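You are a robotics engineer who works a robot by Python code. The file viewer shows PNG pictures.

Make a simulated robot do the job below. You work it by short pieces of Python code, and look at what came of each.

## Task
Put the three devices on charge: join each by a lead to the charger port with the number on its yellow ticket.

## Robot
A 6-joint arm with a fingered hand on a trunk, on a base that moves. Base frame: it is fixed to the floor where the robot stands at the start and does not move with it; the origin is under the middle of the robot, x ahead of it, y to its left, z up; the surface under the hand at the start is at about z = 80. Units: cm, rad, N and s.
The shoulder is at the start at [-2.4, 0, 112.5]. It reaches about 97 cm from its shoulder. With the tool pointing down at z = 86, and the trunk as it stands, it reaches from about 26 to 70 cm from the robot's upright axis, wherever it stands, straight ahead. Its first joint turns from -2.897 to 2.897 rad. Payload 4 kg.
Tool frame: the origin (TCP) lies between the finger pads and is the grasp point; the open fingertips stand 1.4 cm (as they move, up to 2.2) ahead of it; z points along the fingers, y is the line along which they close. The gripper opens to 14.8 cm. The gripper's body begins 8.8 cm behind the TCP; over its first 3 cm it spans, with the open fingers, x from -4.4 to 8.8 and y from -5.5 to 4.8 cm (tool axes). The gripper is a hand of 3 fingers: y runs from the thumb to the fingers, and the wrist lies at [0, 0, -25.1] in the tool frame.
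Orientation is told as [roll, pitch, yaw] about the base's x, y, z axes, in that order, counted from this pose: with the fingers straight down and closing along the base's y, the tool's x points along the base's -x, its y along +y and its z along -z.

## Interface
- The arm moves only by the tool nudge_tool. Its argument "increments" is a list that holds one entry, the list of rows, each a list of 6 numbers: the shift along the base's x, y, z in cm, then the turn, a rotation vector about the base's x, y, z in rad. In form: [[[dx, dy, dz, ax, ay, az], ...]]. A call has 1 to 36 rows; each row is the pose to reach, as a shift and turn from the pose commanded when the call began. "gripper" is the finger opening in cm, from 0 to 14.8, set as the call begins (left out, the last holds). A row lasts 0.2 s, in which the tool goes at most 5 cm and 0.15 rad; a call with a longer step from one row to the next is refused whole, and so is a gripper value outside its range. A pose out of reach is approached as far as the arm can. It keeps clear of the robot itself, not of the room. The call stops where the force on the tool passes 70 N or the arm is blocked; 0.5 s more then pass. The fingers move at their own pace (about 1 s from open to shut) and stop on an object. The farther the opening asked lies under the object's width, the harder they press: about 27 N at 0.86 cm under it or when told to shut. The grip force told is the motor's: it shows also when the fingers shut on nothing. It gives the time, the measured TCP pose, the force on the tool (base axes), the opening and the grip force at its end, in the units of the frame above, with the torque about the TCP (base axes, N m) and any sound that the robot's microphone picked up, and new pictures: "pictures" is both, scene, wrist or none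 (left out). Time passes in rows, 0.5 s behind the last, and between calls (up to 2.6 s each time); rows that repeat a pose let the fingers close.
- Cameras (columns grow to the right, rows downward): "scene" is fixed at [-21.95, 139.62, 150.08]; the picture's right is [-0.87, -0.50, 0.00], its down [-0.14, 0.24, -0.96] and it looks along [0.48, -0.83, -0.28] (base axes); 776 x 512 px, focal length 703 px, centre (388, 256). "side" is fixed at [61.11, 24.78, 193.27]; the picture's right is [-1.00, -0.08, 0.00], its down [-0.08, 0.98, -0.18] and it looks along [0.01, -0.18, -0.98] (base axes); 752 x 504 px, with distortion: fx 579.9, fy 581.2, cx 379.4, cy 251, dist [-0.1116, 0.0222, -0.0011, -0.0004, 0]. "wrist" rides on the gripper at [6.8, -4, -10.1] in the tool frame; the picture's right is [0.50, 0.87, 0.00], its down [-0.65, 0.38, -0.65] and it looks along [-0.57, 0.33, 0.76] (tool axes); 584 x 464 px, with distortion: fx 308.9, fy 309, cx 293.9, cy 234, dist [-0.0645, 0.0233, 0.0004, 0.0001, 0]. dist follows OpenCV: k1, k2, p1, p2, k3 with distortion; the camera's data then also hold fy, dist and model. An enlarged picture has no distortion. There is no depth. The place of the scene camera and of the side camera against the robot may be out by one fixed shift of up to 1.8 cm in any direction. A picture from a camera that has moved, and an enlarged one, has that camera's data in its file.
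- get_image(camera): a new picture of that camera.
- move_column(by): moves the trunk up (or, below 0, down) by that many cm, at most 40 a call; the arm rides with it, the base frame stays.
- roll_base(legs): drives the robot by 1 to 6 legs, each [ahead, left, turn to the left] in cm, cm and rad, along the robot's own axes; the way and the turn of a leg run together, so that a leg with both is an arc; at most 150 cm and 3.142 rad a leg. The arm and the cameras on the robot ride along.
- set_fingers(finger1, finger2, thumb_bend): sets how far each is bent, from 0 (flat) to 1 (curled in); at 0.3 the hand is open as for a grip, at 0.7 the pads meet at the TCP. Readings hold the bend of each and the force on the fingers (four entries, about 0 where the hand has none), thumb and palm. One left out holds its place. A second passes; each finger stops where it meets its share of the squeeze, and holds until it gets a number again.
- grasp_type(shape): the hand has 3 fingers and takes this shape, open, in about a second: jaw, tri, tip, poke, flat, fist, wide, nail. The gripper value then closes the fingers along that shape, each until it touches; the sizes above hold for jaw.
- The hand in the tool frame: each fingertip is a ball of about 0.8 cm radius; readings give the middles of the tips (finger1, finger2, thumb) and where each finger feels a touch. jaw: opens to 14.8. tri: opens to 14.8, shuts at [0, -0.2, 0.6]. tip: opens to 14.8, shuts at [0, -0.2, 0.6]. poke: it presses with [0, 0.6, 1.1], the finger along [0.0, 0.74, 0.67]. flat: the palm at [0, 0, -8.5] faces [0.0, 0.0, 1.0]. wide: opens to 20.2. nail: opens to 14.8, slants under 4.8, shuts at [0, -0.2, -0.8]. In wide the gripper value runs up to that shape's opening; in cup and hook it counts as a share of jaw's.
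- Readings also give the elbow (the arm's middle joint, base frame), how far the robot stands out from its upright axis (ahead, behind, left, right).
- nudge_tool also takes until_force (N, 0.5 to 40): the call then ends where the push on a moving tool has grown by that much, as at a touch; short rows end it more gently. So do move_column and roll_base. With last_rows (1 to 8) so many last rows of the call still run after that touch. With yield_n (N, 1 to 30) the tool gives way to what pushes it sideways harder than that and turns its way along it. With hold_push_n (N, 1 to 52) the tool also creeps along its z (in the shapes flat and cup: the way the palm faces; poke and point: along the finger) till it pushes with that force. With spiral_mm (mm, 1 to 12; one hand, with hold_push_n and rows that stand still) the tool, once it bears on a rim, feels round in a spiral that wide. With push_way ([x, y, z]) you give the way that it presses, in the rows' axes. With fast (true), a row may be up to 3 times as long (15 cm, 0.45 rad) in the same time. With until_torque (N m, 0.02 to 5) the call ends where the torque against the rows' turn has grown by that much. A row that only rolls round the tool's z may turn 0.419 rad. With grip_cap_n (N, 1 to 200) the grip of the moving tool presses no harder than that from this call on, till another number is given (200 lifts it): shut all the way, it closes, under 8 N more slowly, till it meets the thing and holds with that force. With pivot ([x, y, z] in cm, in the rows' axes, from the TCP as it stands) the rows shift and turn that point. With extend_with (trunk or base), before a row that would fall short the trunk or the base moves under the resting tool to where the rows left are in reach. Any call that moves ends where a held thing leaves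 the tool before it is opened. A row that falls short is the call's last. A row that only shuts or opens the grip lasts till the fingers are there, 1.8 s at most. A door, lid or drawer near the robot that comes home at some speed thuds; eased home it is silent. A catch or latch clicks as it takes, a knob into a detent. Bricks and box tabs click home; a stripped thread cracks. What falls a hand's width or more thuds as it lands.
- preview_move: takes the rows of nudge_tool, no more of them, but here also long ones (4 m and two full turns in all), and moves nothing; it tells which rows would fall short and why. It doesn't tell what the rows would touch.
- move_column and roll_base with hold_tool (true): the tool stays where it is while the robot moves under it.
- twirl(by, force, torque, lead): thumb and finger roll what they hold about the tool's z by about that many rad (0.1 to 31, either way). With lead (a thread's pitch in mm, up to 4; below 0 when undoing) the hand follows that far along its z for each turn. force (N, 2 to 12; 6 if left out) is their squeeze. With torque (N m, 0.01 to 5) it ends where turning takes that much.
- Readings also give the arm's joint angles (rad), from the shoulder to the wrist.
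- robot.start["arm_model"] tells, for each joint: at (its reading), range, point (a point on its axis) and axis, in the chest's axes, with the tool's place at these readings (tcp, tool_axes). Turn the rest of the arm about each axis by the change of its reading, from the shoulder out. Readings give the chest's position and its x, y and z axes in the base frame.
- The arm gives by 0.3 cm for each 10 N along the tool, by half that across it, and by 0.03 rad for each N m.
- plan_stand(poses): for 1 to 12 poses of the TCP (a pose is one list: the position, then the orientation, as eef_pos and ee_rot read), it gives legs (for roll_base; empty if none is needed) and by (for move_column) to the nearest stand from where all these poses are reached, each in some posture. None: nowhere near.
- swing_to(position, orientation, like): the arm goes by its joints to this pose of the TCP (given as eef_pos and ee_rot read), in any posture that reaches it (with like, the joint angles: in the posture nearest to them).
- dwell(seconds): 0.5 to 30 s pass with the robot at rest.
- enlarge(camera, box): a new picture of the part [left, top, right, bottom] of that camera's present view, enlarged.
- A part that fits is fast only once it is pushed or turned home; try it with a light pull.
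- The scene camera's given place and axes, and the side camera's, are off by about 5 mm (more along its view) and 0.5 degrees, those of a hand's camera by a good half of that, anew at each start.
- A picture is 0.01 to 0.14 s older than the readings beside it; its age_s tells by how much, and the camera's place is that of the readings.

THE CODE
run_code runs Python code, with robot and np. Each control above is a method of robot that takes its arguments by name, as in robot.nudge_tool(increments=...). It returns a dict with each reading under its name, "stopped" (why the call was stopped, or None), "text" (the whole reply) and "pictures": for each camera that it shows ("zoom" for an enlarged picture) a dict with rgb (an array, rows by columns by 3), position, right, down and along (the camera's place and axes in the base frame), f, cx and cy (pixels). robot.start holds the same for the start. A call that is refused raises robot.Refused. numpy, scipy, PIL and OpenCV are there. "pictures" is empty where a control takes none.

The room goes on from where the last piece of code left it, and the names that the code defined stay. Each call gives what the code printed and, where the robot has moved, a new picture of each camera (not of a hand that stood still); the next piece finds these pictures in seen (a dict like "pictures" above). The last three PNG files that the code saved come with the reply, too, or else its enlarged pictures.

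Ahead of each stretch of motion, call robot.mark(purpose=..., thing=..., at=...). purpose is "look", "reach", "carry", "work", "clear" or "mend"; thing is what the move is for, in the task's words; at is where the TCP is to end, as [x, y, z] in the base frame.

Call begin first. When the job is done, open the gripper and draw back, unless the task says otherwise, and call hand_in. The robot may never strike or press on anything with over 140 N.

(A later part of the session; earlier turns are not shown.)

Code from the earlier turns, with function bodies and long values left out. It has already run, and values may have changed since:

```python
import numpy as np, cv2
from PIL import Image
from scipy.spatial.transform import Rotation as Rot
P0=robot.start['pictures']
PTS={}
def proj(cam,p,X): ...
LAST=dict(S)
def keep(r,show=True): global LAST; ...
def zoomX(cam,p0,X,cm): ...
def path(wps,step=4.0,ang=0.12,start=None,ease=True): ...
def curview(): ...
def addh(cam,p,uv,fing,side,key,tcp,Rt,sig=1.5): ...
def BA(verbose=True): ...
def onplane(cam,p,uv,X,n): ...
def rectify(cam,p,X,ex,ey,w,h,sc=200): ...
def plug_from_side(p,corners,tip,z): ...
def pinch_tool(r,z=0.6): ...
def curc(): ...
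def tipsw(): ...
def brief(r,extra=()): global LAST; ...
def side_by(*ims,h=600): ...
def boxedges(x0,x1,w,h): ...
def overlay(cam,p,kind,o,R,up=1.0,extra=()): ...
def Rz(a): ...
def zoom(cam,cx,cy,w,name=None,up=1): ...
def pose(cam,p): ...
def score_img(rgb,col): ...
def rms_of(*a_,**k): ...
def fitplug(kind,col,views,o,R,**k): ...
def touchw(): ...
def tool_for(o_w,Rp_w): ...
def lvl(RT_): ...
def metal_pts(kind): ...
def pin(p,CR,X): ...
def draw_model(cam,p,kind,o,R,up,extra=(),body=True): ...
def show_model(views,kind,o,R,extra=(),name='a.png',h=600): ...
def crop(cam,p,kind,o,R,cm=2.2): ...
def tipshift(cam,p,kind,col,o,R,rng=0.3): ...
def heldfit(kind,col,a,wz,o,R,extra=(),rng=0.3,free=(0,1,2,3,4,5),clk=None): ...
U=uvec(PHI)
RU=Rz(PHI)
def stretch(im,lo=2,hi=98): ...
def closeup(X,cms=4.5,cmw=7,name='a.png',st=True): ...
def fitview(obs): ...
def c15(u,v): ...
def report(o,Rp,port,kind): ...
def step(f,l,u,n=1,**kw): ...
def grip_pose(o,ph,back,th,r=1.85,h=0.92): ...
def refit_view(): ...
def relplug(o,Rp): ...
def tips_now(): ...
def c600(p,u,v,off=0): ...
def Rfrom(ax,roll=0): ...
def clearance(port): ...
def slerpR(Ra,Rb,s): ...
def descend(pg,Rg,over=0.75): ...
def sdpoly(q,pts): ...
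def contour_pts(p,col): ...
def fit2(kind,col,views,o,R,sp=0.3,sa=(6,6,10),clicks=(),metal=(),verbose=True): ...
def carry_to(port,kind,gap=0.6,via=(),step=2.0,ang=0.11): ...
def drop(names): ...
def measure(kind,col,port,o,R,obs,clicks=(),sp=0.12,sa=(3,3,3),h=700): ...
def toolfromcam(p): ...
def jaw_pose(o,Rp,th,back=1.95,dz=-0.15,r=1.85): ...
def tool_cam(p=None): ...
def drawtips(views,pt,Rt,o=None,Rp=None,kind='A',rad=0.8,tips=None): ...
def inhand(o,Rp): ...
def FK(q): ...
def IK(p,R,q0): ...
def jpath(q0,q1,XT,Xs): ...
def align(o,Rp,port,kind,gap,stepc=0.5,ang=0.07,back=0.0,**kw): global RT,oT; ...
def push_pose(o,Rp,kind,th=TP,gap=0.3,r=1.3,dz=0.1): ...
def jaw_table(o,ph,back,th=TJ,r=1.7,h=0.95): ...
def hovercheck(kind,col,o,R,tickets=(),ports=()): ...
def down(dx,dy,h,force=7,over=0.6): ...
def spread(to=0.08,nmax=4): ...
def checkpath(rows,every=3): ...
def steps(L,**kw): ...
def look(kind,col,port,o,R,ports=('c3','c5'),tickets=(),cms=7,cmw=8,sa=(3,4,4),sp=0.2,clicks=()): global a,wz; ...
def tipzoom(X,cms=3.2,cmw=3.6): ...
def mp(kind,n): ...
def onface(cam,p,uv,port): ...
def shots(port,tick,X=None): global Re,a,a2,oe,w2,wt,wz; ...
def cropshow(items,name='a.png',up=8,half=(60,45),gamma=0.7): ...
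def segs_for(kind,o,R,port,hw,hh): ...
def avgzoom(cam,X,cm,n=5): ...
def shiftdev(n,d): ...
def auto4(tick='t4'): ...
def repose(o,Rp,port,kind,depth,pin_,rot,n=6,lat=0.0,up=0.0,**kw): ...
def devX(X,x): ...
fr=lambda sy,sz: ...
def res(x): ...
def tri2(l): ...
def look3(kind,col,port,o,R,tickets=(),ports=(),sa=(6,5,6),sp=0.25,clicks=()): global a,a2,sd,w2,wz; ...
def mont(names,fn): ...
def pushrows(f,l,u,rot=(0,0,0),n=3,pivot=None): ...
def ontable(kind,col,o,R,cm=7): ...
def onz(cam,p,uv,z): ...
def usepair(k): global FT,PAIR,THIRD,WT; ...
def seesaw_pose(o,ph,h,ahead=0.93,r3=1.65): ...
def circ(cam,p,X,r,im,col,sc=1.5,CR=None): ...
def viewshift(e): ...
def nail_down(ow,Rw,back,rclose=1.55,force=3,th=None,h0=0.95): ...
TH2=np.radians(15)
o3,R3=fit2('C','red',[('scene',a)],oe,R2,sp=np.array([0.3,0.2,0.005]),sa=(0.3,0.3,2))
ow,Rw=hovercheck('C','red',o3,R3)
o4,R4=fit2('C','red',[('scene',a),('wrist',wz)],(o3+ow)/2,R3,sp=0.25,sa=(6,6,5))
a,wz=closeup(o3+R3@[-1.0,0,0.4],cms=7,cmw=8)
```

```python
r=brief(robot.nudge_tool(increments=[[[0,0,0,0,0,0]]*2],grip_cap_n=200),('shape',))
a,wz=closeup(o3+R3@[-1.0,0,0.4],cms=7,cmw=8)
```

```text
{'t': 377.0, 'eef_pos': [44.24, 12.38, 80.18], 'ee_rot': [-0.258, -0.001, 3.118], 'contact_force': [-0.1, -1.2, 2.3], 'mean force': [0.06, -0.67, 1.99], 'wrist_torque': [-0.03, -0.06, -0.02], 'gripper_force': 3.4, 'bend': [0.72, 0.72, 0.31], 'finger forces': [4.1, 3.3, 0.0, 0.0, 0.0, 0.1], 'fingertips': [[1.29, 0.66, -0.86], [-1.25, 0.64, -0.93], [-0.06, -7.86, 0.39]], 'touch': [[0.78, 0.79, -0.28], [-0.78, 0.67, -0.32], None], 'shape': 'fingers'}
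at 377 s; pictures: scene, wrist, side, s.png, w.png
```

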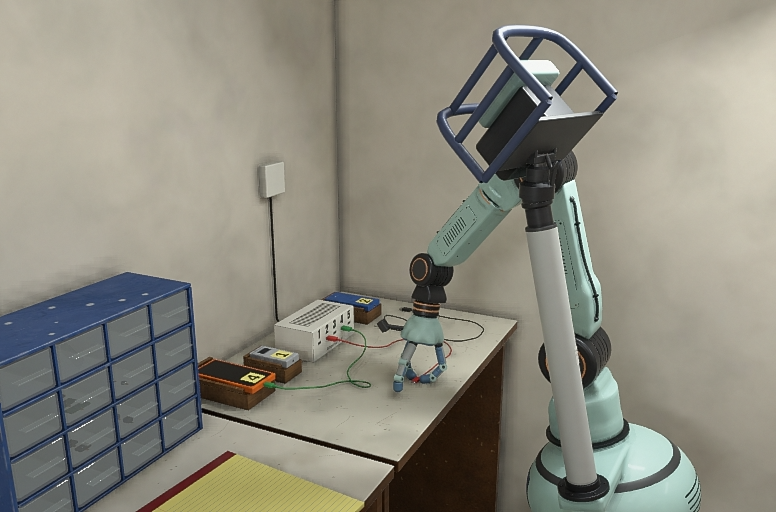

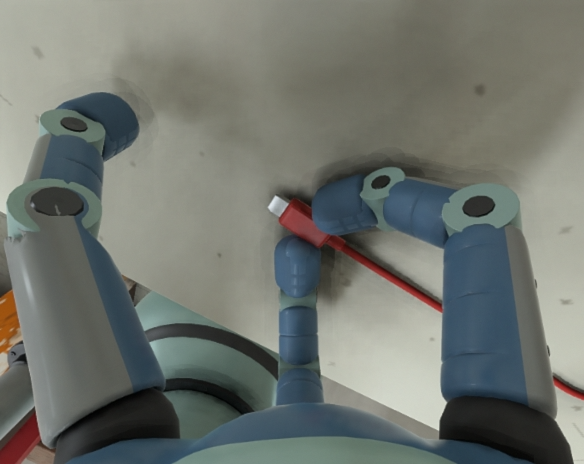

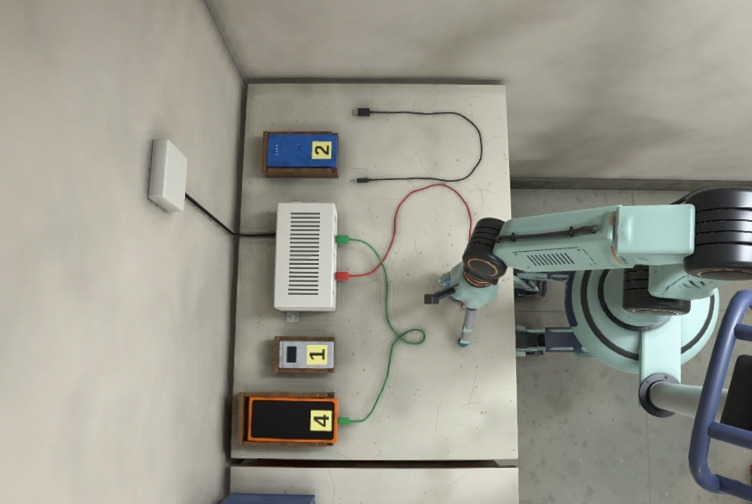

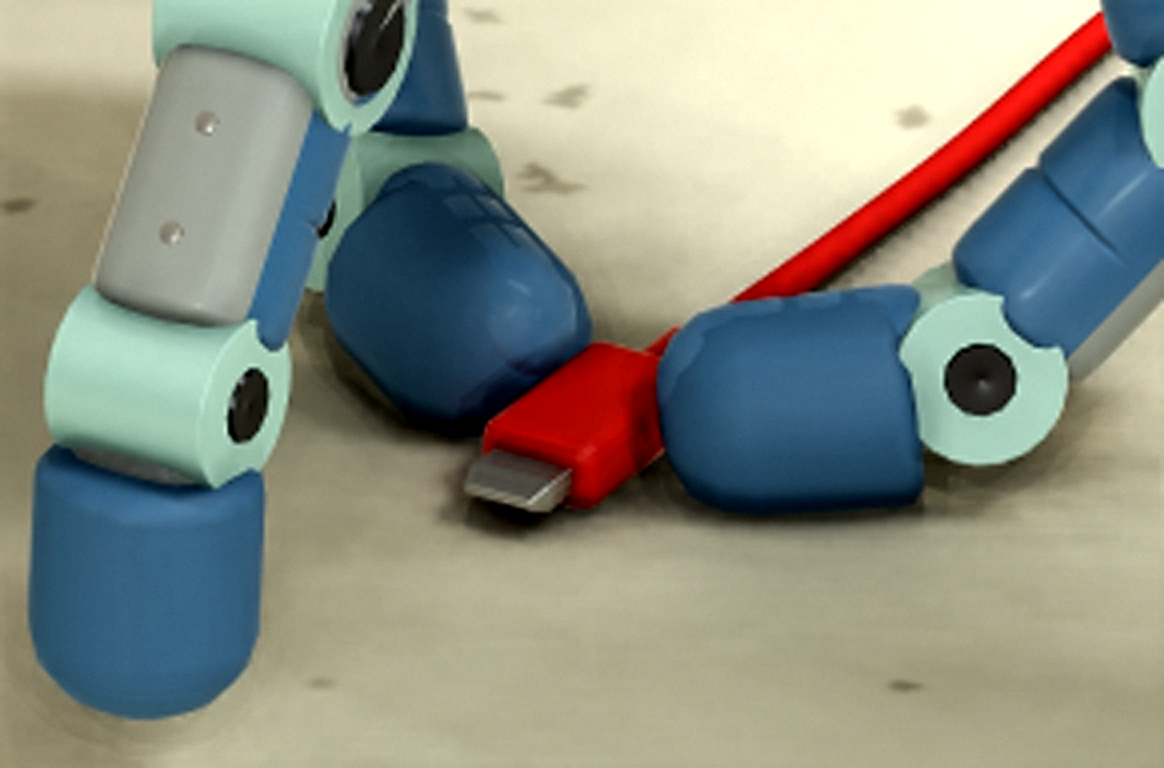

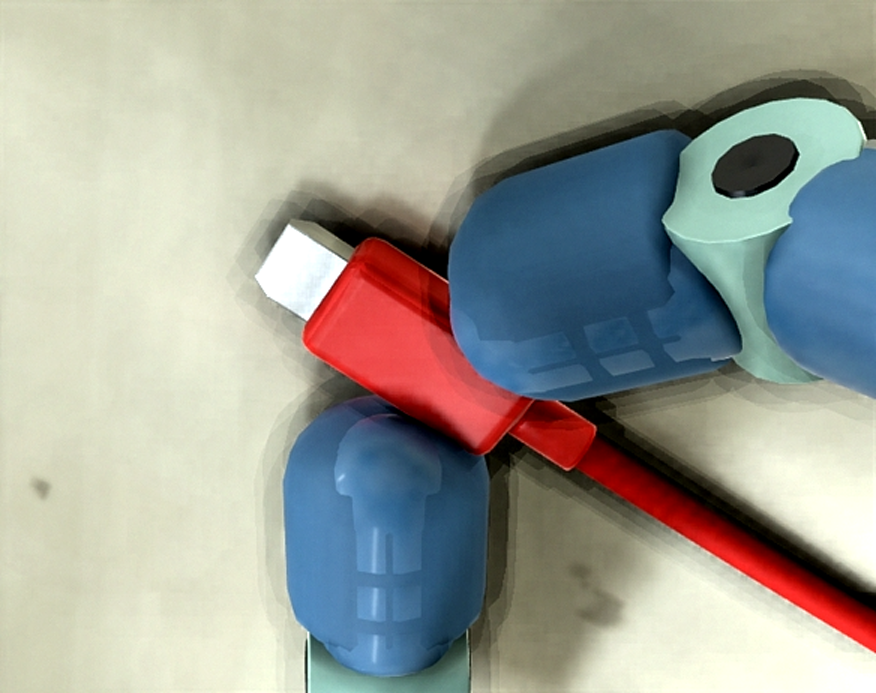

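```python
r=brief(robot.nudge_tool(increments=[[[0,0,-0.02,0,0,0]]],gripper=0),('shape','gripper_width'))
if min(r['finger forces'][:2])<10:
    r=brief(robot.nudge_tool(increments=[[[0,0,-0.01,0,0,0]]]),('shape','gripper_width'))
if min(r['finger forces'][:2])>=8:
    r=brief(robot.set_fingers(thumb_bend=0.1),('shape',))
a,wz=closeup(o3+R3@[-1.0,0,0.4],cms=7,cmw=8)
```

```text
{'t': 377.6, 'eef_pos': [44.23, 12.42, 80.2], 'ee_rot': [-0.258, -0.001, 3.119], 'contact_force': [0.5, 1.2, 4.3], 'wrist_torque': [-0.05, -0.02, 0.01], 'gripper_force': 0.0, 'bend': [0.72, 0.72, 0.32], 'finger forces': [2.9, 2.8, 0.1, 0.1, 0.0, 0.0], 'fingertips': [[1.31, 0.65, -0.87], [-1.25, 0.64, -0.93], [0.06, -7.24, 0.62]], 'touch': [[1.17, 1.06, -0.29], [-1.08, 1.03, -0.25], None], 'shape': 'nail', 'gripper_width': 7.75}
{'t': 378.3, 'eef_pos': [44.31, 12.51, 80.27], 'ee_rot': [-0.264, -0.002, 3.117], 'contact_force': [-0.3, 2.5, 9.1], 'wrist_torque': [0.52, -0.01, -0.03], 'gripper_force': 27.1, 'bend': [0.74, 0.74, 0.33], 'finger forces': [19.6, 19.6, 0.0, 0.0, 8.6, 0.1], 'fingertips': [[1.25, -0.23, -1.0], [-1.3, -0.18, -1.11], [0.04, -5.39, 0.91]], 'touch': [[0.57, -0.05, -0.38], [-0.51, -0.09, -0.4], [0.07, -5.74, 1.81]], 'shape': 'nail', 'gripper_width': 7.47}
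{'t': 379.4, 'eef_pos': [44.3, 12.47, 80.15], 'ee_rot': [-0.26, -0.001, 3.118], 'contact_force': [0.1, 0.1, -0.2], 'mean force': [0.06, 0.7, 2.58], 'wrist_torque': [0.03, 0.01, 0.02], 'gripper_force': 20.2, 'bend': [0.74, 0.74, 0.25], 'finger forces': [20.3, 20.3, 0.0, 0.0, 0.1, 0.0], 'fingertips': [[1.22, -0.28, -1.11], [-1.29, -0.28, -1.09], [0.02, -8.01, 0.45]], 'touch': [[0.55, -0.3, -0.42], [-0.55, -0.4, -0.36], None], 'shape': 'fingers'}
at 379 s; pictures: scene, wrist, side, s.png, w.png
```

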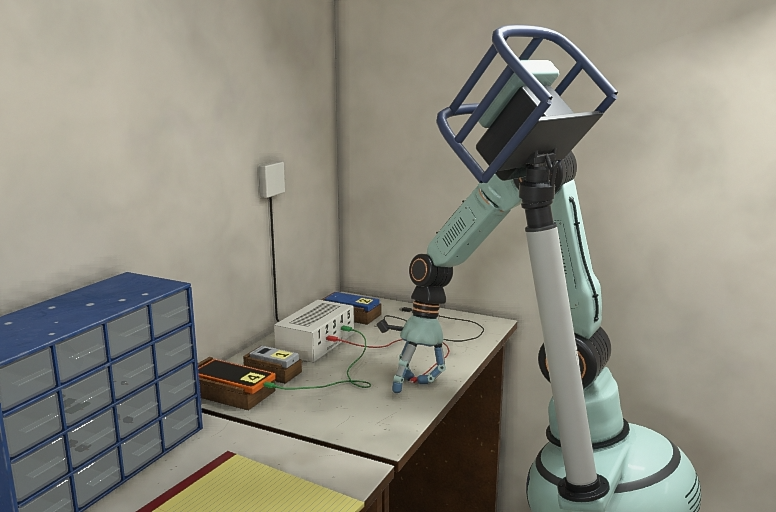

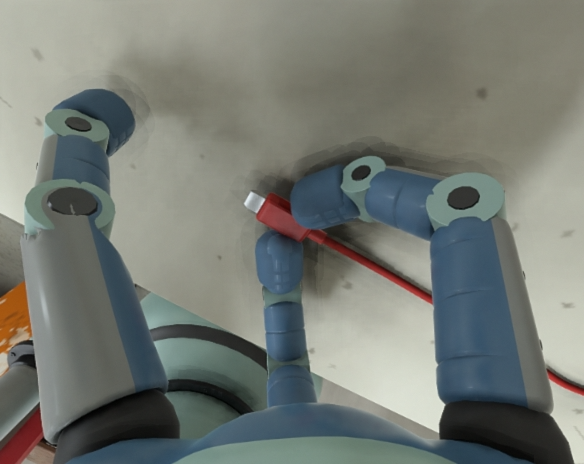

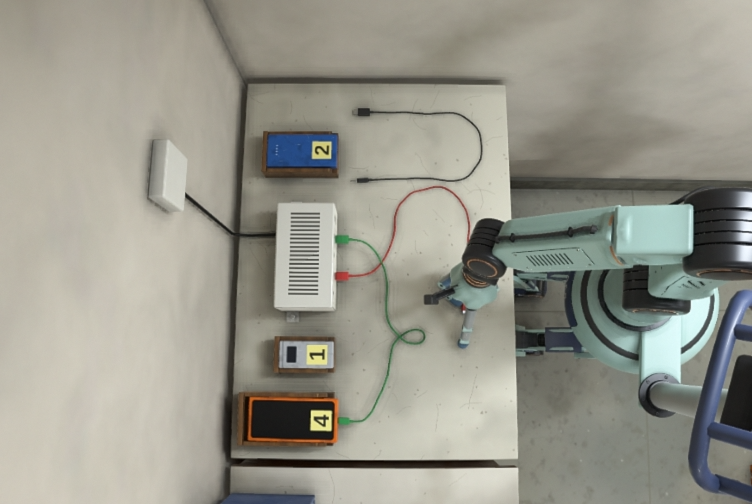

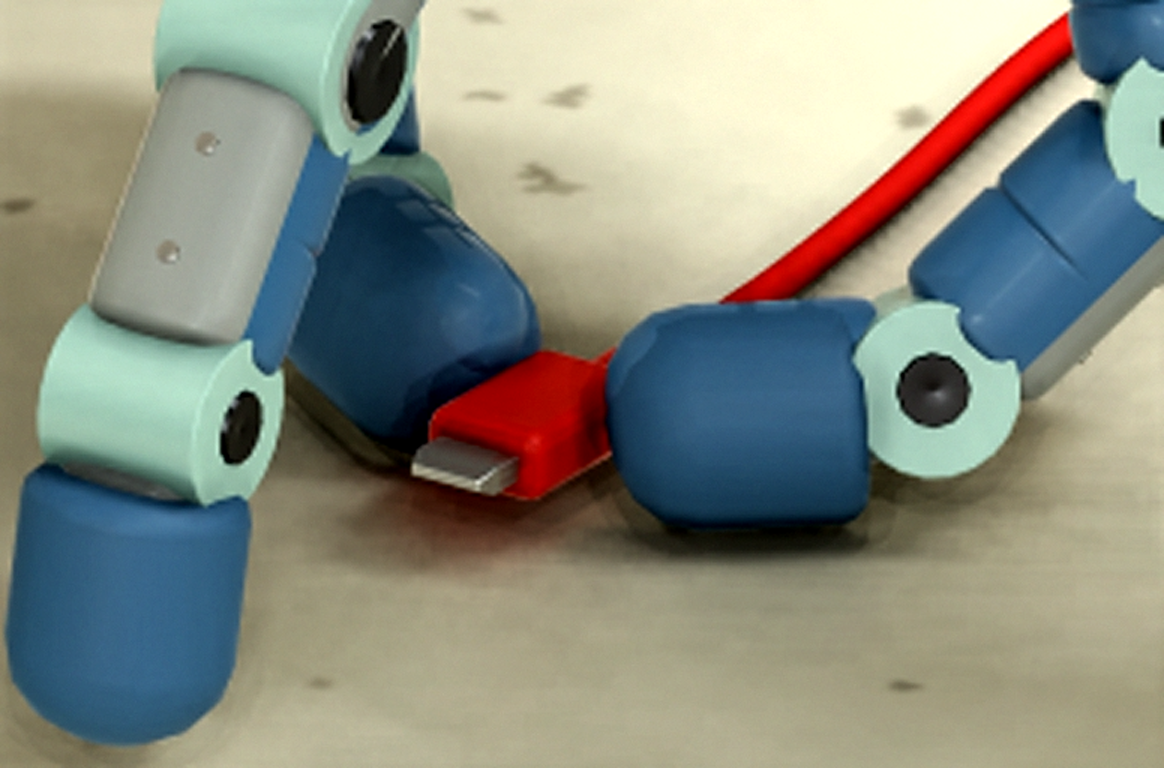

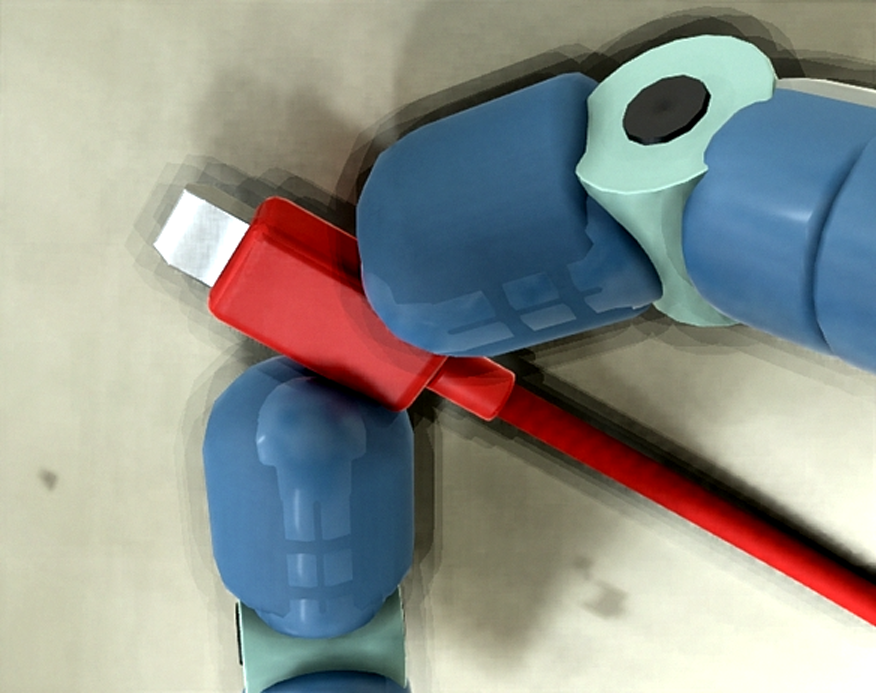

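```python
import inspect
print(o3,Rot.from_matrix(R3).as_euler('xyz',degrees=True))
og=o3+R3@[0.9,0,0]+[0,0,0.25]
a,wz=closeup(og-R3[:,0]*1.2,cms=7,cmw=8)
o4,R4=fit2('C','red',[('scene',a),('wrist',wz)],og,R3,sp=0.4,sa=(8,8,8))
inhand(o4,R4)
show_model([('scene',a),('wrist',wz)],'C',o4,R4)
print(LAST['text'])
```

```text
[44.285 12.986 80.37 ] [-0.014 -0.032 89.076]
plug o [44.13  14.044 80.954] rpy [ 3.  -6.  90.7] sd [0.02 0.03 0.01] [4.6 2.  1.9] n,rms [(33, 0.025), (45, 0.007)] clk []
tips [[-1.7, -1.25, 0.45], [-1.61, 1.26, 0.29], [6.21, -0.36, 0.04]]
touch [[-1.55, -0.62, -0.27], [-1.4, 0.47, -0.37]]
hand rel [-3.2 -9.  -1.6]
t: 379.4
eef_pos: [44.3, 12.47, 80.15]
ee_rot: [-0.26, -0.001, 3.118]
contact_force: [0.1, 0.1, -0.2]
mean force: [0.06, 0.7, 2.58]
wrist_torque: [0.03, 0.01, 0.02]
gripper_width: 6.44
gripper_force: 20.2
shape: fingers
bend: [0.74, 0.74, 0.25]
finger forces: [20.3, 20.3, 0.0, 0.0, 0.1, 0.0]
fingertips: [[1.22, -0.28, -1.11], [-1.29, -0.28, -1.09], [0.02, -8.01, 0.45]]
touch: [[0.55, -0.3, -0.42], [-0.55, -0.4, -0.36], -]
joint angles: [0.031, -0.096, 0.0, 2.335, 0.408, 0.723, 1.244]
elbow: [19.55, 7.27, 128.73]
trunk travel left (down, up): [-7.6, 24.1]
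robot x, y, heading: [13.65, 6.56, -0.003]
stands out: [40.1, 31.6, 35.2, 26.0]
chest position: [7.91, 6.96, 92.99]
chest axes: [[0.9741, -0.003, -0.2261], [0.0031, 1.0, 0.0], [0.2261, -0.0007, 0.9741]]
at 379 s; pictures: s.png, w.png, a.png
```

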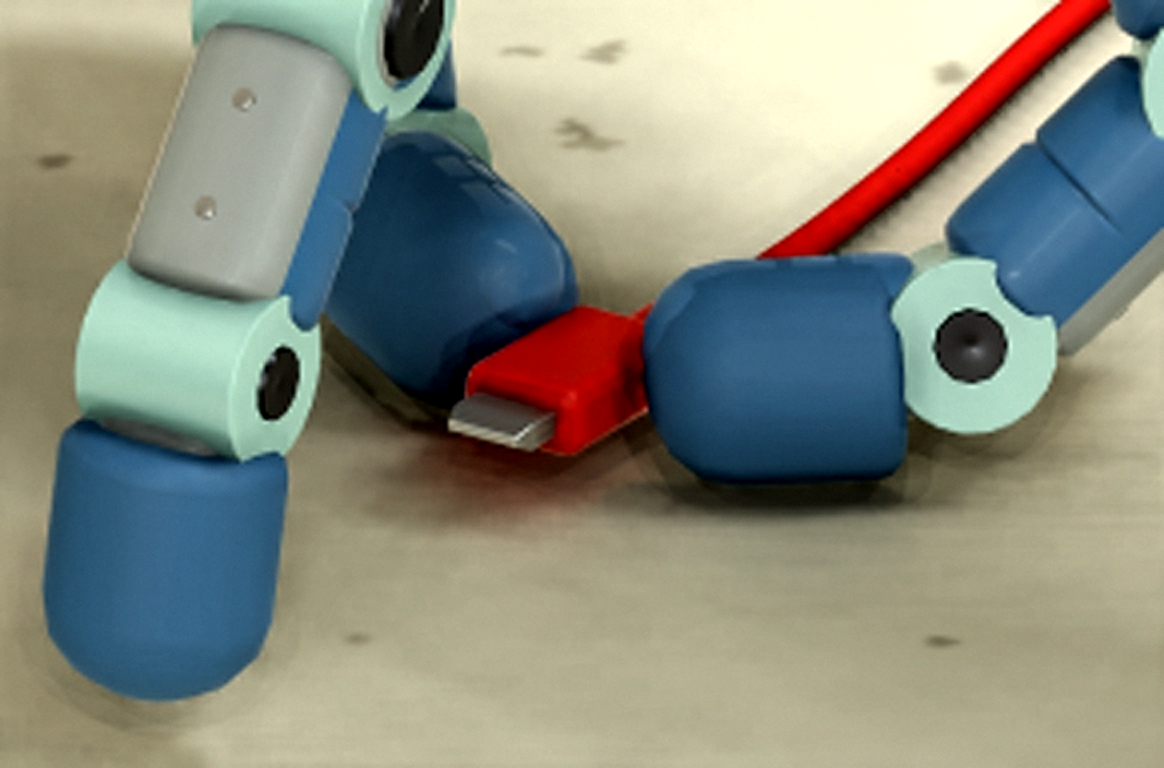

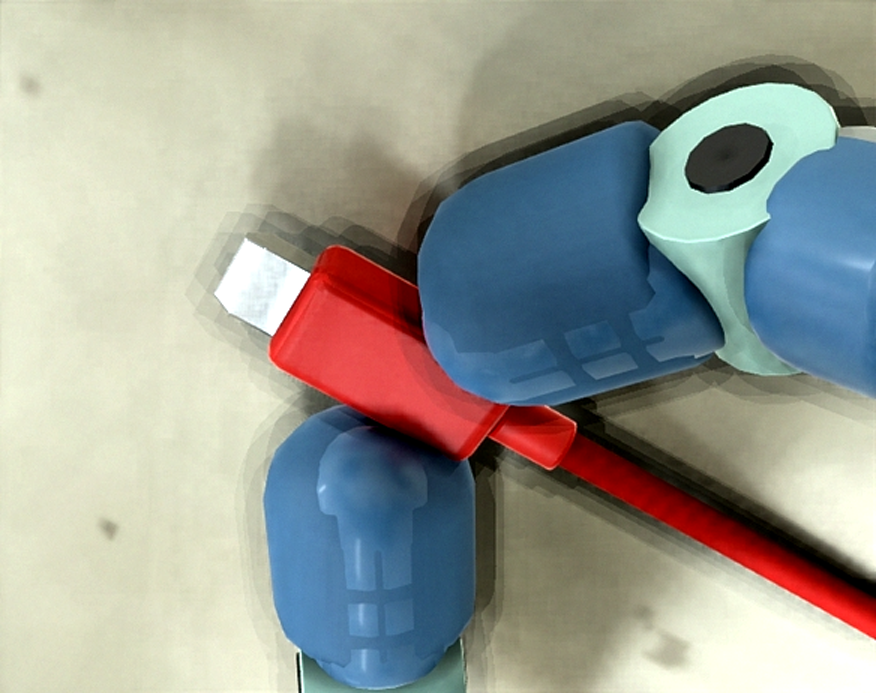

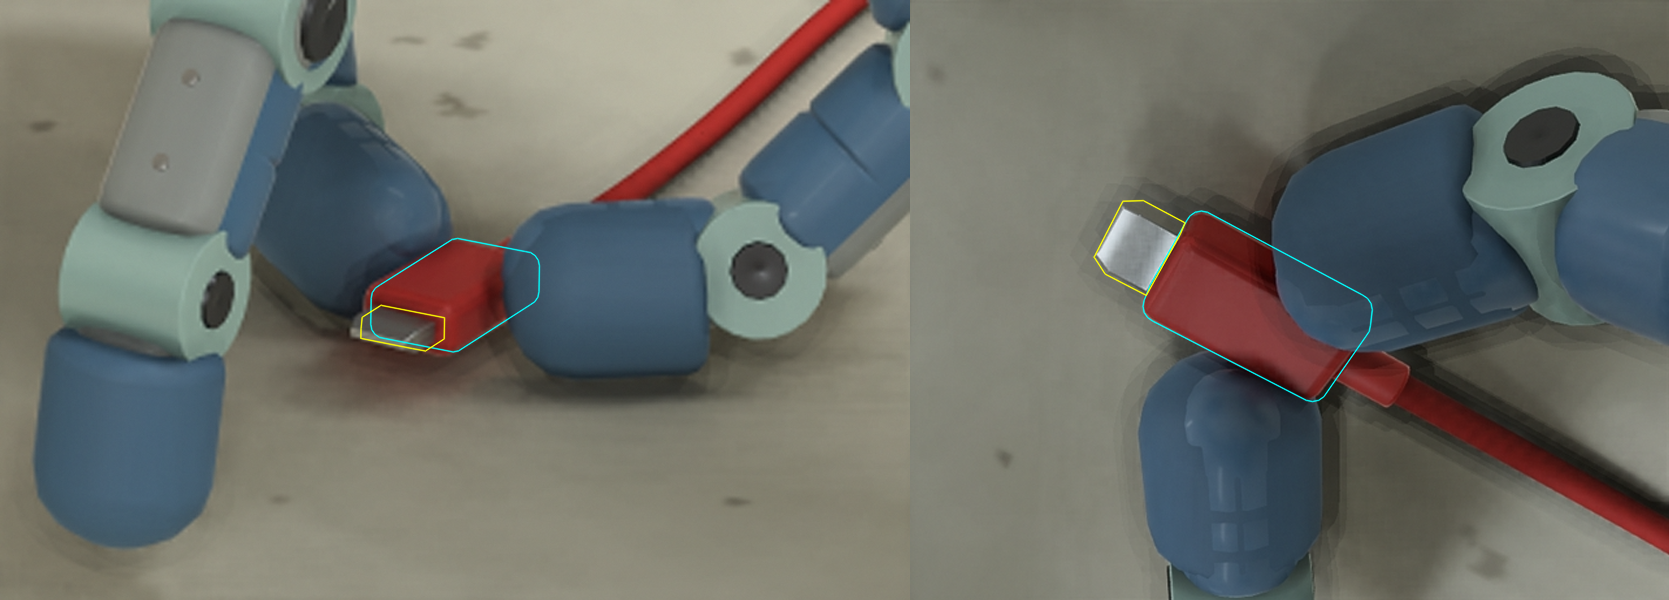

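```python
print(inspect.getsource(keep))
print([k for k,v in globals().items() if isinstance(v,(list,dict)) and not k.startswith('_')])
seenr=[]
def scan(v,d=0):
    if isinstance(v,dict):
        if 'bend' in v and 'fingertips' in v and v.get('bend') is not None: seenr.append((v['t'],v['bend'],v['fingertips'])); return
        if d<2:
            for x in v.values(): scan(x,d+1)
    elif isinstance(v,list) and d<2:
        for x in v[:2000]: scan(x,d+1)
for k,v in list(globals().items()):
    if not k.startswith('_') and k!='seenr': scan(v)
for s_ in sorted(seenr,key=lambda x:x[0]): print(s_)
```

```text
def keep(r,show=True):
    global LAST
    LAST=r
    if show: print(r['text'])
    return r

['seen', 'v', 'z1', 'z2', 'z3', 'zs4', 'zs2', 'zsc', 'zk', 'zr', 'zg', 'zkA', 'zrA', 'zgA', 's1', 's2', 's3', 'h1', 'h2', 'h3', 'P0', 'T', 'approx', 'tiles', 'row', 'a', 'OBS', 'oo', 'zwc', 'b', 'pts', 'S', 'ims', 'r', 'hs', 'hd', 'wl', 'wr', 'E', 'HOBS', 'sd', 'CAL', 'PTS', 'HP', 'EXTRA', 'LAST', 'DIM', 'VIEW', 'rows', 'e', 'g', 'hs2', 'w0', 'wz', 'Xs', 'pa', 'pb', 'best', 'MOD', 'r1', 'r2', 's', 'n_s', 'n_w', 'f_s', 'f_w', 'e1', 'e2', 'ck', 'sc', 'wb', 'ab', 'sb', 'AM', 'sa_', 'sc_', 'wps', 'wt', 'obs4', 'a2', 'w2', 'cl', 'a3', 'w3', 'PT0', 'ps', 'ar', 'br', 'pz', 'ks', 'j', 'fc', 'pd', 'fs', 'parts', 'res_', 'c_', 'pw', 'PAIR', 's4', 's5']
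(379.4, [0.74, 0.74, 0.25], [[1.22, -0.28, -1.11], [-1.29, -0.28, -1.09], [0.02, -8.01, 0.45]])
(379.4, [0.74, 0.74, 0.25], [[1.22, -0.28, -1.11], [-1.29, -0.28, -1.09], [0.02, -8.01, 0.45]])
at 379 s; pictures: none, as the robot has not moved
```

```python
p_,R_=tool_cam()
th_w=p_+R_@np.array(LAST['fingertips'][2]); print(th_w, proj('scene',a,th_w)*1.5)
print(wz.keys(), wz.get('age_s'))
sc_full=robot.get_image(camera='scene')['pictures']['scene']; sd_full=robot.get_image(camera='side')['pictures']['side']
Image.fromarray(sd_full['rgb']).resize((1504,1008),Image.BICUBIC).save('b.png')
zz=zoomX('scene',P0['scene'],np.array([55,5,85.]),60); Image.fromarray(zz['rgb']).resize((1552,1024),Image.BICUBIC).save('a.png')
oT=R_.T@(o4-p_); RT=R_.T@R4
pt,Rt_=tool_for(PTS['d2']-(0.66+0.6)*U,RU); print(pt,Rot.from_matrix(Rt_@R_.T).as_rotvec())
wps=[]
for X,s in [((45.2,13.2,83.5),0.05),((54,3,86.5),0.45),((62,-10,86.0),0.85)]:
    Rs=slerpR(R_,Rt_,s); wps.append((np.array(X)-Rs@oT,Rs))
wps+=[(pt-1.8*U+[0,0,0.5],Rt_),(pt,Rt_)]
rows=path(wps,2.5,0.11,start=(p_,R_)); print(len(rows)); checkpath(rows)
```

```text
[44.408 20.226 81.632] [[169.925 603.909]]
dict_keys(['position', 'right', 'down', 'along', 'f', 'cx', 'cy', 'age_s', 'rgb', 'tcp']) 0.024
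[ 68.829 -15.653  83.412] [-0.125  0.035 -1.51 ]
19
wrist [[0.4, 0.75, 1.28], [0.36, 0.83, 1.51], [0.33, 0.85, 1.75], [0.29, 0.84, 2.01], [0.23, 0.85, 2.28], [0.16, 0.9, 2.54], [0.13, 0.95, 2.63]] min|q5| 0.7484747157045514 max dq 0.09194140568491838
every row is in reach
fingertips at the last pose, as now bent (base frame): [[69.0, -16.8, 84.7], [68.9, -14.2, 84.5], [76.8, -15.2, 84.2]]
at 379 s; pictures: scene, wrist, side, b.png, a.png
```

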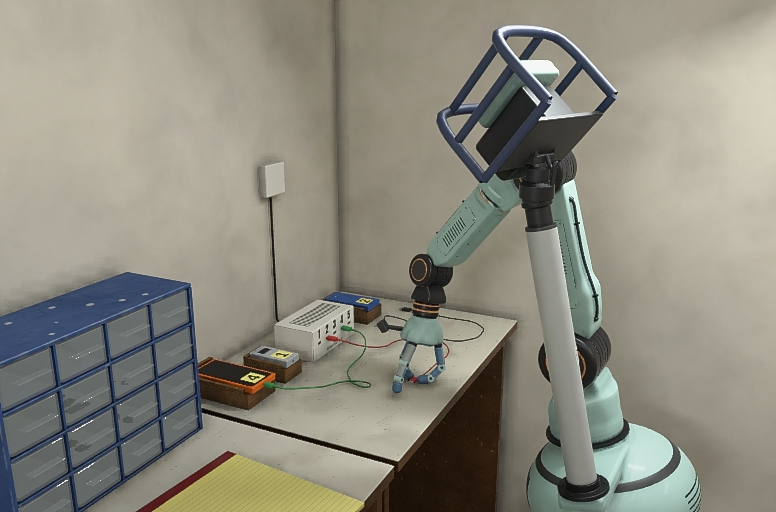

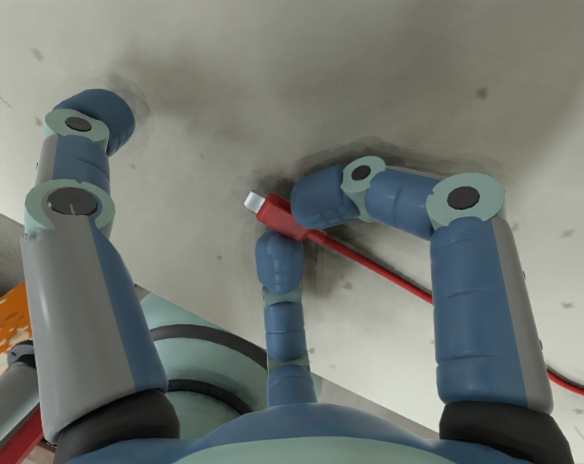

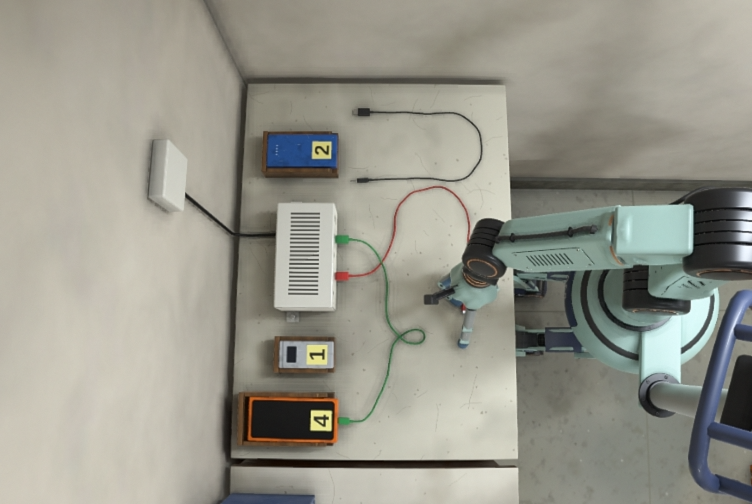

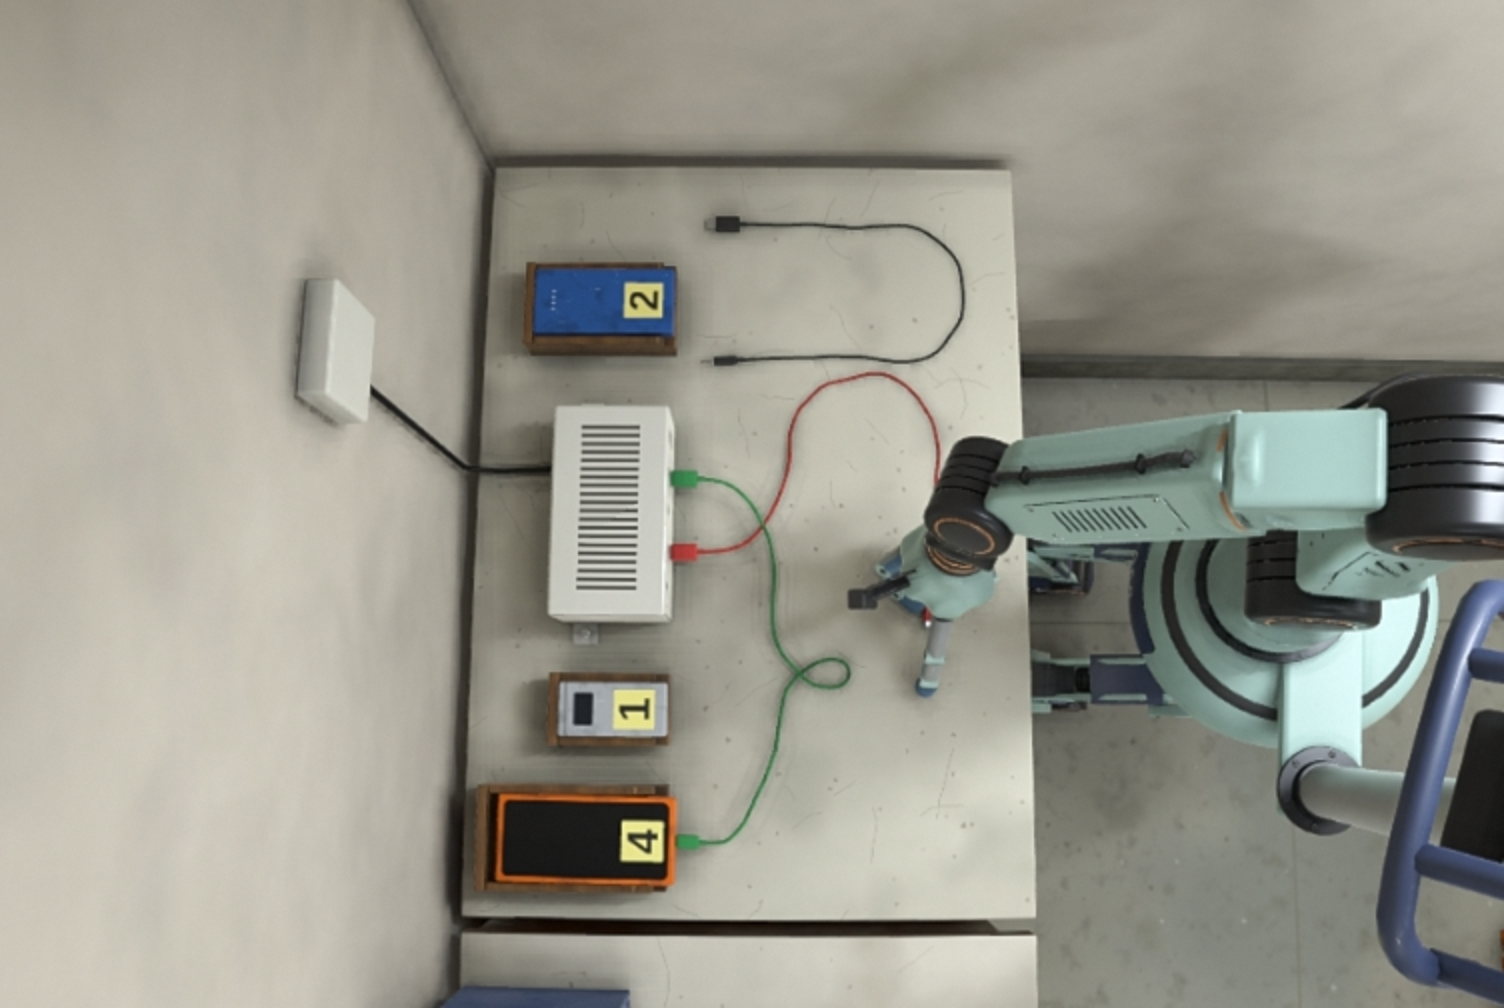

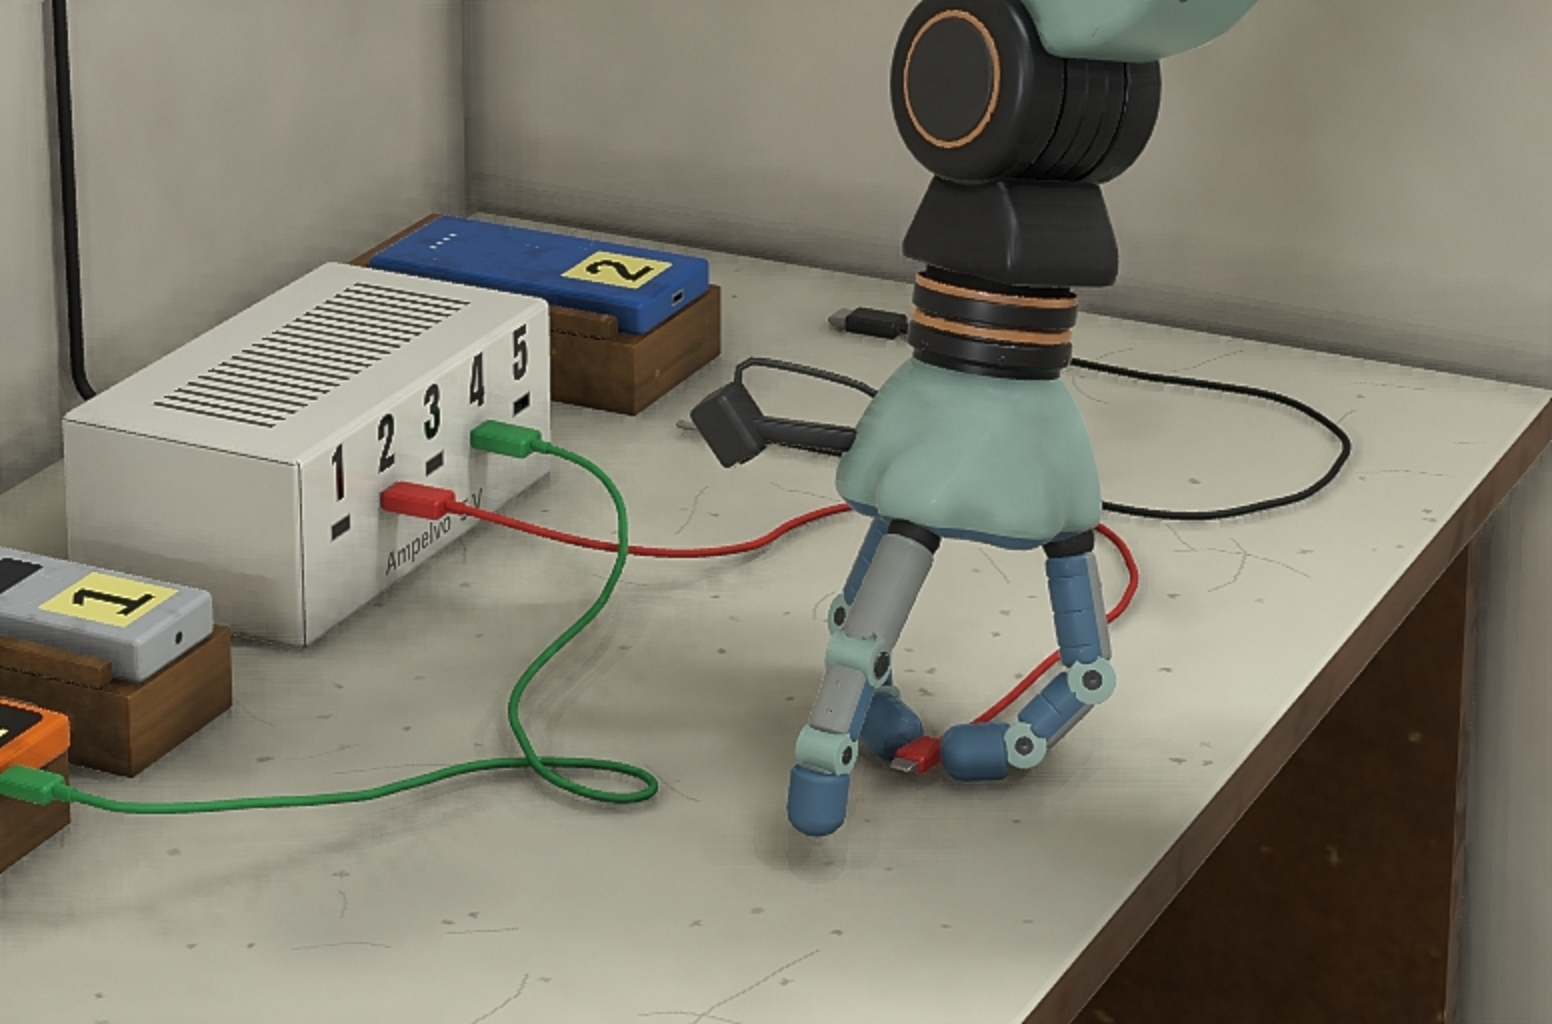

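```python
robot.mark(purpose="carry",thing="red lead's small plug",at=[68.8,-15.65,83.4])
r=brief(robot.set_fingers(thumb_bend=0.0))
```

```text
{'t': 380.2, 'eef_pos': [44.3, 12.47, 80.16], 'ee_rot': [-0.26, -0.001, 3.118], 'contact_force': [0.3, 0.4, -0.3], 'mean force': [0.11, 0.29, 0.1], 'wrist_torque': [0.01, 0.04, 0.02], 'gripper_force': 20.3, 'bend': [0.74, 0.74, 0.0], 'finger forces': [20.3, 20.3, 0.0, 0.0, 0.0, 0.1], 'fingertips': [[1.22, -0.28, -1.11], [-1.29, -0.28, -1.09], [-0.01, -11.2, -1.43]], 'touch': [[0.63, -0.31, -0.43], [-0.61, -0.3, -0.4], None]}
at 380 s; pictures: scene, wrist, side
```

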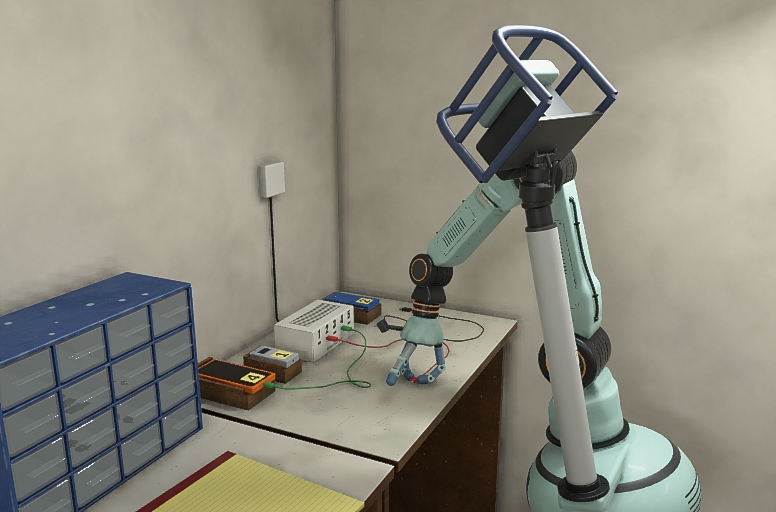

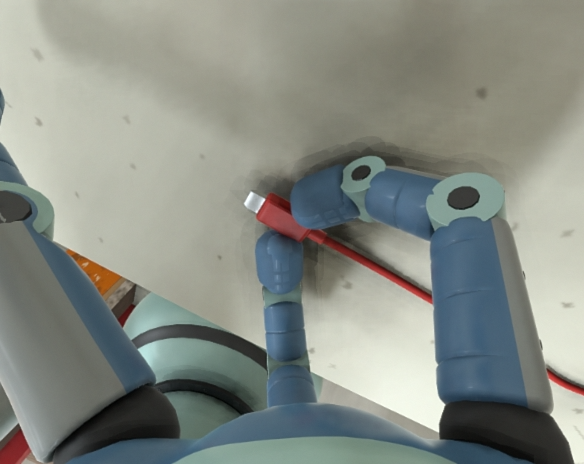

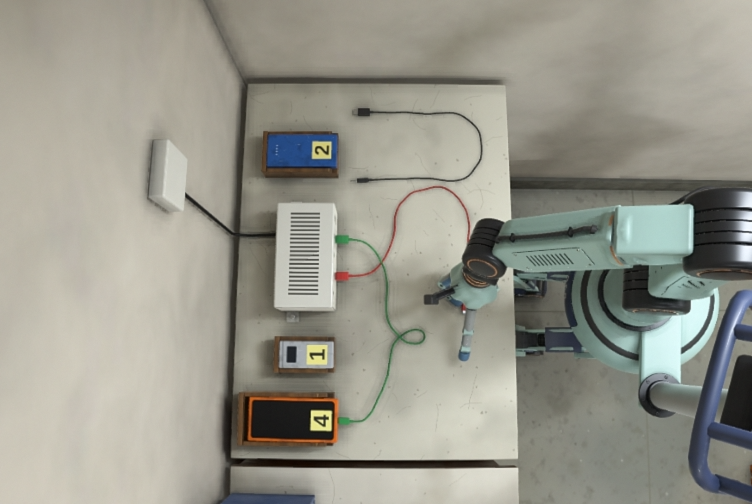

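```python
a,wz=closeup(o4-R4[:,0]*1.2,cms=7,cmw=8)
o4,R4=fit2('C','red',[('scene',a),('wrist',wz)],o4,R4,sp=0.2,sa=(4,4,4)); inhand(o4,R4)
p_,R_=tool_cam()
oT=R_.T@(o4-p_); RT=R_.T@R4
pt,Rt_=tool_for(PTS['d2']-(0.66+1.0)*U+[0,0,0.1],RU)
wps=[]
for X,s in [((44.6,13.0,83.2),0.03),((49.5,2,86.0),0.45),((55.5,-11.5,86.0),0.88)]:
    Rs=slerpR(R_,Rt_,s); wps.append((np.array(X)-Rs@oT,Rs))
wps+=[(pt-7*U+[0,0,1.0],Rt_),(pt-2*U+[0,0,0.3],Rt_),(pt,Rt_)]
rows=path(wps,2.4,0.11,start=(p_,R_)); print(len(rows)); checkpath(rows)
for row in rows:
    Rr=Rot.from_rotvec(row[3:]).as_matrix()@R_; pp=p_+row[:3]
    print(np.round(pp+Rr@oT,1),'thumb',np.round(pp+Rr@np.array(LAST['fingertips'][2]),1),'cam',np.round(pp+Rr@[6.8,-4,-10.1],1))
print({k:np.round(v,2) for k,v in PTS.items() if k[0] in 'cd' or k.startswith('t2')})
```

```text
plug o [44.133 14.053 80.974] rpy [ 3.1 -6.2 90.7] sd [0.02 0.02 0.01] [3.1 1.5 1.7] n,rms [(34, 0.027), (53, 0.009)] clk []
tips [[-1.71, -1.24, 0.44], [-1.62, 1.26, 0.28], [9.07, -0.3, 2.36]]
touch [[-1.56, -0.7, -0.26], [-1.52, 0.54, -0.36]]
hand rel [-3.3 -8.8 -1.6]
22
wrist [[0.4, 0.75, 1.26], [0.37, 0.83, 1.43], [0.36, 0.83, 1.65], [0.34, 0.81, 1.88], [0.28, 0.8, 2.15], [0.21, 0.83, 2.41], [0.16, 0.9, 2.57], [0.13, 0.95, 2.63]] min|q5| 0.7498564613048094 max dq 0.09718929316412961
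every row is in reach
fingertips at the last pose, as now bent (base frame): [[68.6, -16.8, 84.7], [68.5, -14.2, 84.6], [79.3, -15.0, 86.6]]
[44.3 13.7 81.8] thumb [44.7 22.5 85.1] cam [51.2 13.1 91.7]
[44.7 12.8 83.4] thumb [45.5 21.5 86.6] cam [51.6 11.9 93.2]
[45.5 10.9 84.4] thumb [47.2 19.6 87.6] cam [52.3  9.4 94.2]
[46.3  9.1 85. ] thumb [49.  17.6 88.1] cam [53.   7.  94.8]
[47.1  7.4 85.4] thumb [50.7 15.5 88.5] cam [53.5  4.6 95.3]
[47.9  5.6 85.7] thumb [52.3 13.3 88.7] cam [54.   2.2 95.6]
[48.7  3.7 85.9] thumb [53.9 11.  88.8] cam [54.5 -0.1 95.8]
[49.6  1.8 86. ] thumb [55.5  8.5 88.8] cam [54.9 -2.6 95.9]
[50.4 -0.3 86. ] thumb [57.1  5.8 88.7] cam [55.3 -5.1 95.9]
[51.2 -2.4 86. ] thumb [58.5  2.9 88.6] cam [55.5 -7.7 95.9]
[52.  -4.6 86. ] thumb [59.8 -0.1 88.6] cam [ 55.8 -10.2  96. ]
[52.9 -6.9 86. ] thumb [61.1 -3.1 88.5] cam [ 56.1 -12.7  96. ]
[53.9 -9.1 86. ] thumb [62.5 -6.3 88.5] cam [ 56.5 -15.2  96.1]
[ 55.3 -11.2  86. ] thumb [64.1 -9.2 88.4] cam [ 57.3 -17.4  96.1]
[ 57.  -13.   85.9] thumb [ 65.9 -11.5  88.3] cam [ 58.6 -19.2  96.1]
[ 58.9 -14.4  85.8] thumb [ 67.9 -13.5  88.1] cam [ 60.2 -20.7  95.9]
[ 61.  -15.5  85.5] thumb [ 70.1 -15.   87.9] cam [ 62.  -21.8  95.7]
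[ 63.3 -16.   85.3] thumb [ 72.3 -15.6  87.6] cam [ 64.1 -22.3  95.5]
[ 65.6 -15.9  85. ] thumb [ 74.6 -15.5  87.3] cam [ 66.5 -22.2  95.2]
[ 67.9 -15.6  84.6] thumb [ 76.9 -15.3  87. ] cam [ 68.8 -22.   94.8]
[ 69.5 -15.5  84.4] thumb [ 78.6 -15.1  86.7] cam [ 70.4 -21.8  94.6]
[ 70.2 -15.5  84.3] thumb [ 79.3 -15.1  86.6] cam [ 71.1 -21.8  94.5]
{'c1': array([69.69, 13.28, 84.18]), 'c2': array([69.96,  9.69, 84.17]), 'c3': array([70.23,  6.11, 84.17]), 'c4': array([70.51,  2.5 , 84.17]), 'c5': array([70.77, -1.09, 84.17]), 'd1': array([68.86, 24.56, 84.17]), 'd2': array([ 71.84, -15.34,  84.17]), 'd4': array([68.03, 36.48, 84.17]), 't2fl': array([ 76.6 , -13.19,  85.  ]), 't2fr': array([ 76.87, -16.75,  85.  ]), 't2nl': array([ 72.85, -13.47,  85.  ]), 't2nr': array([ 73.12, -17.03,  85.  ])}
at 380 s; pictures: scene, wrist, side, s.png, w.png
```

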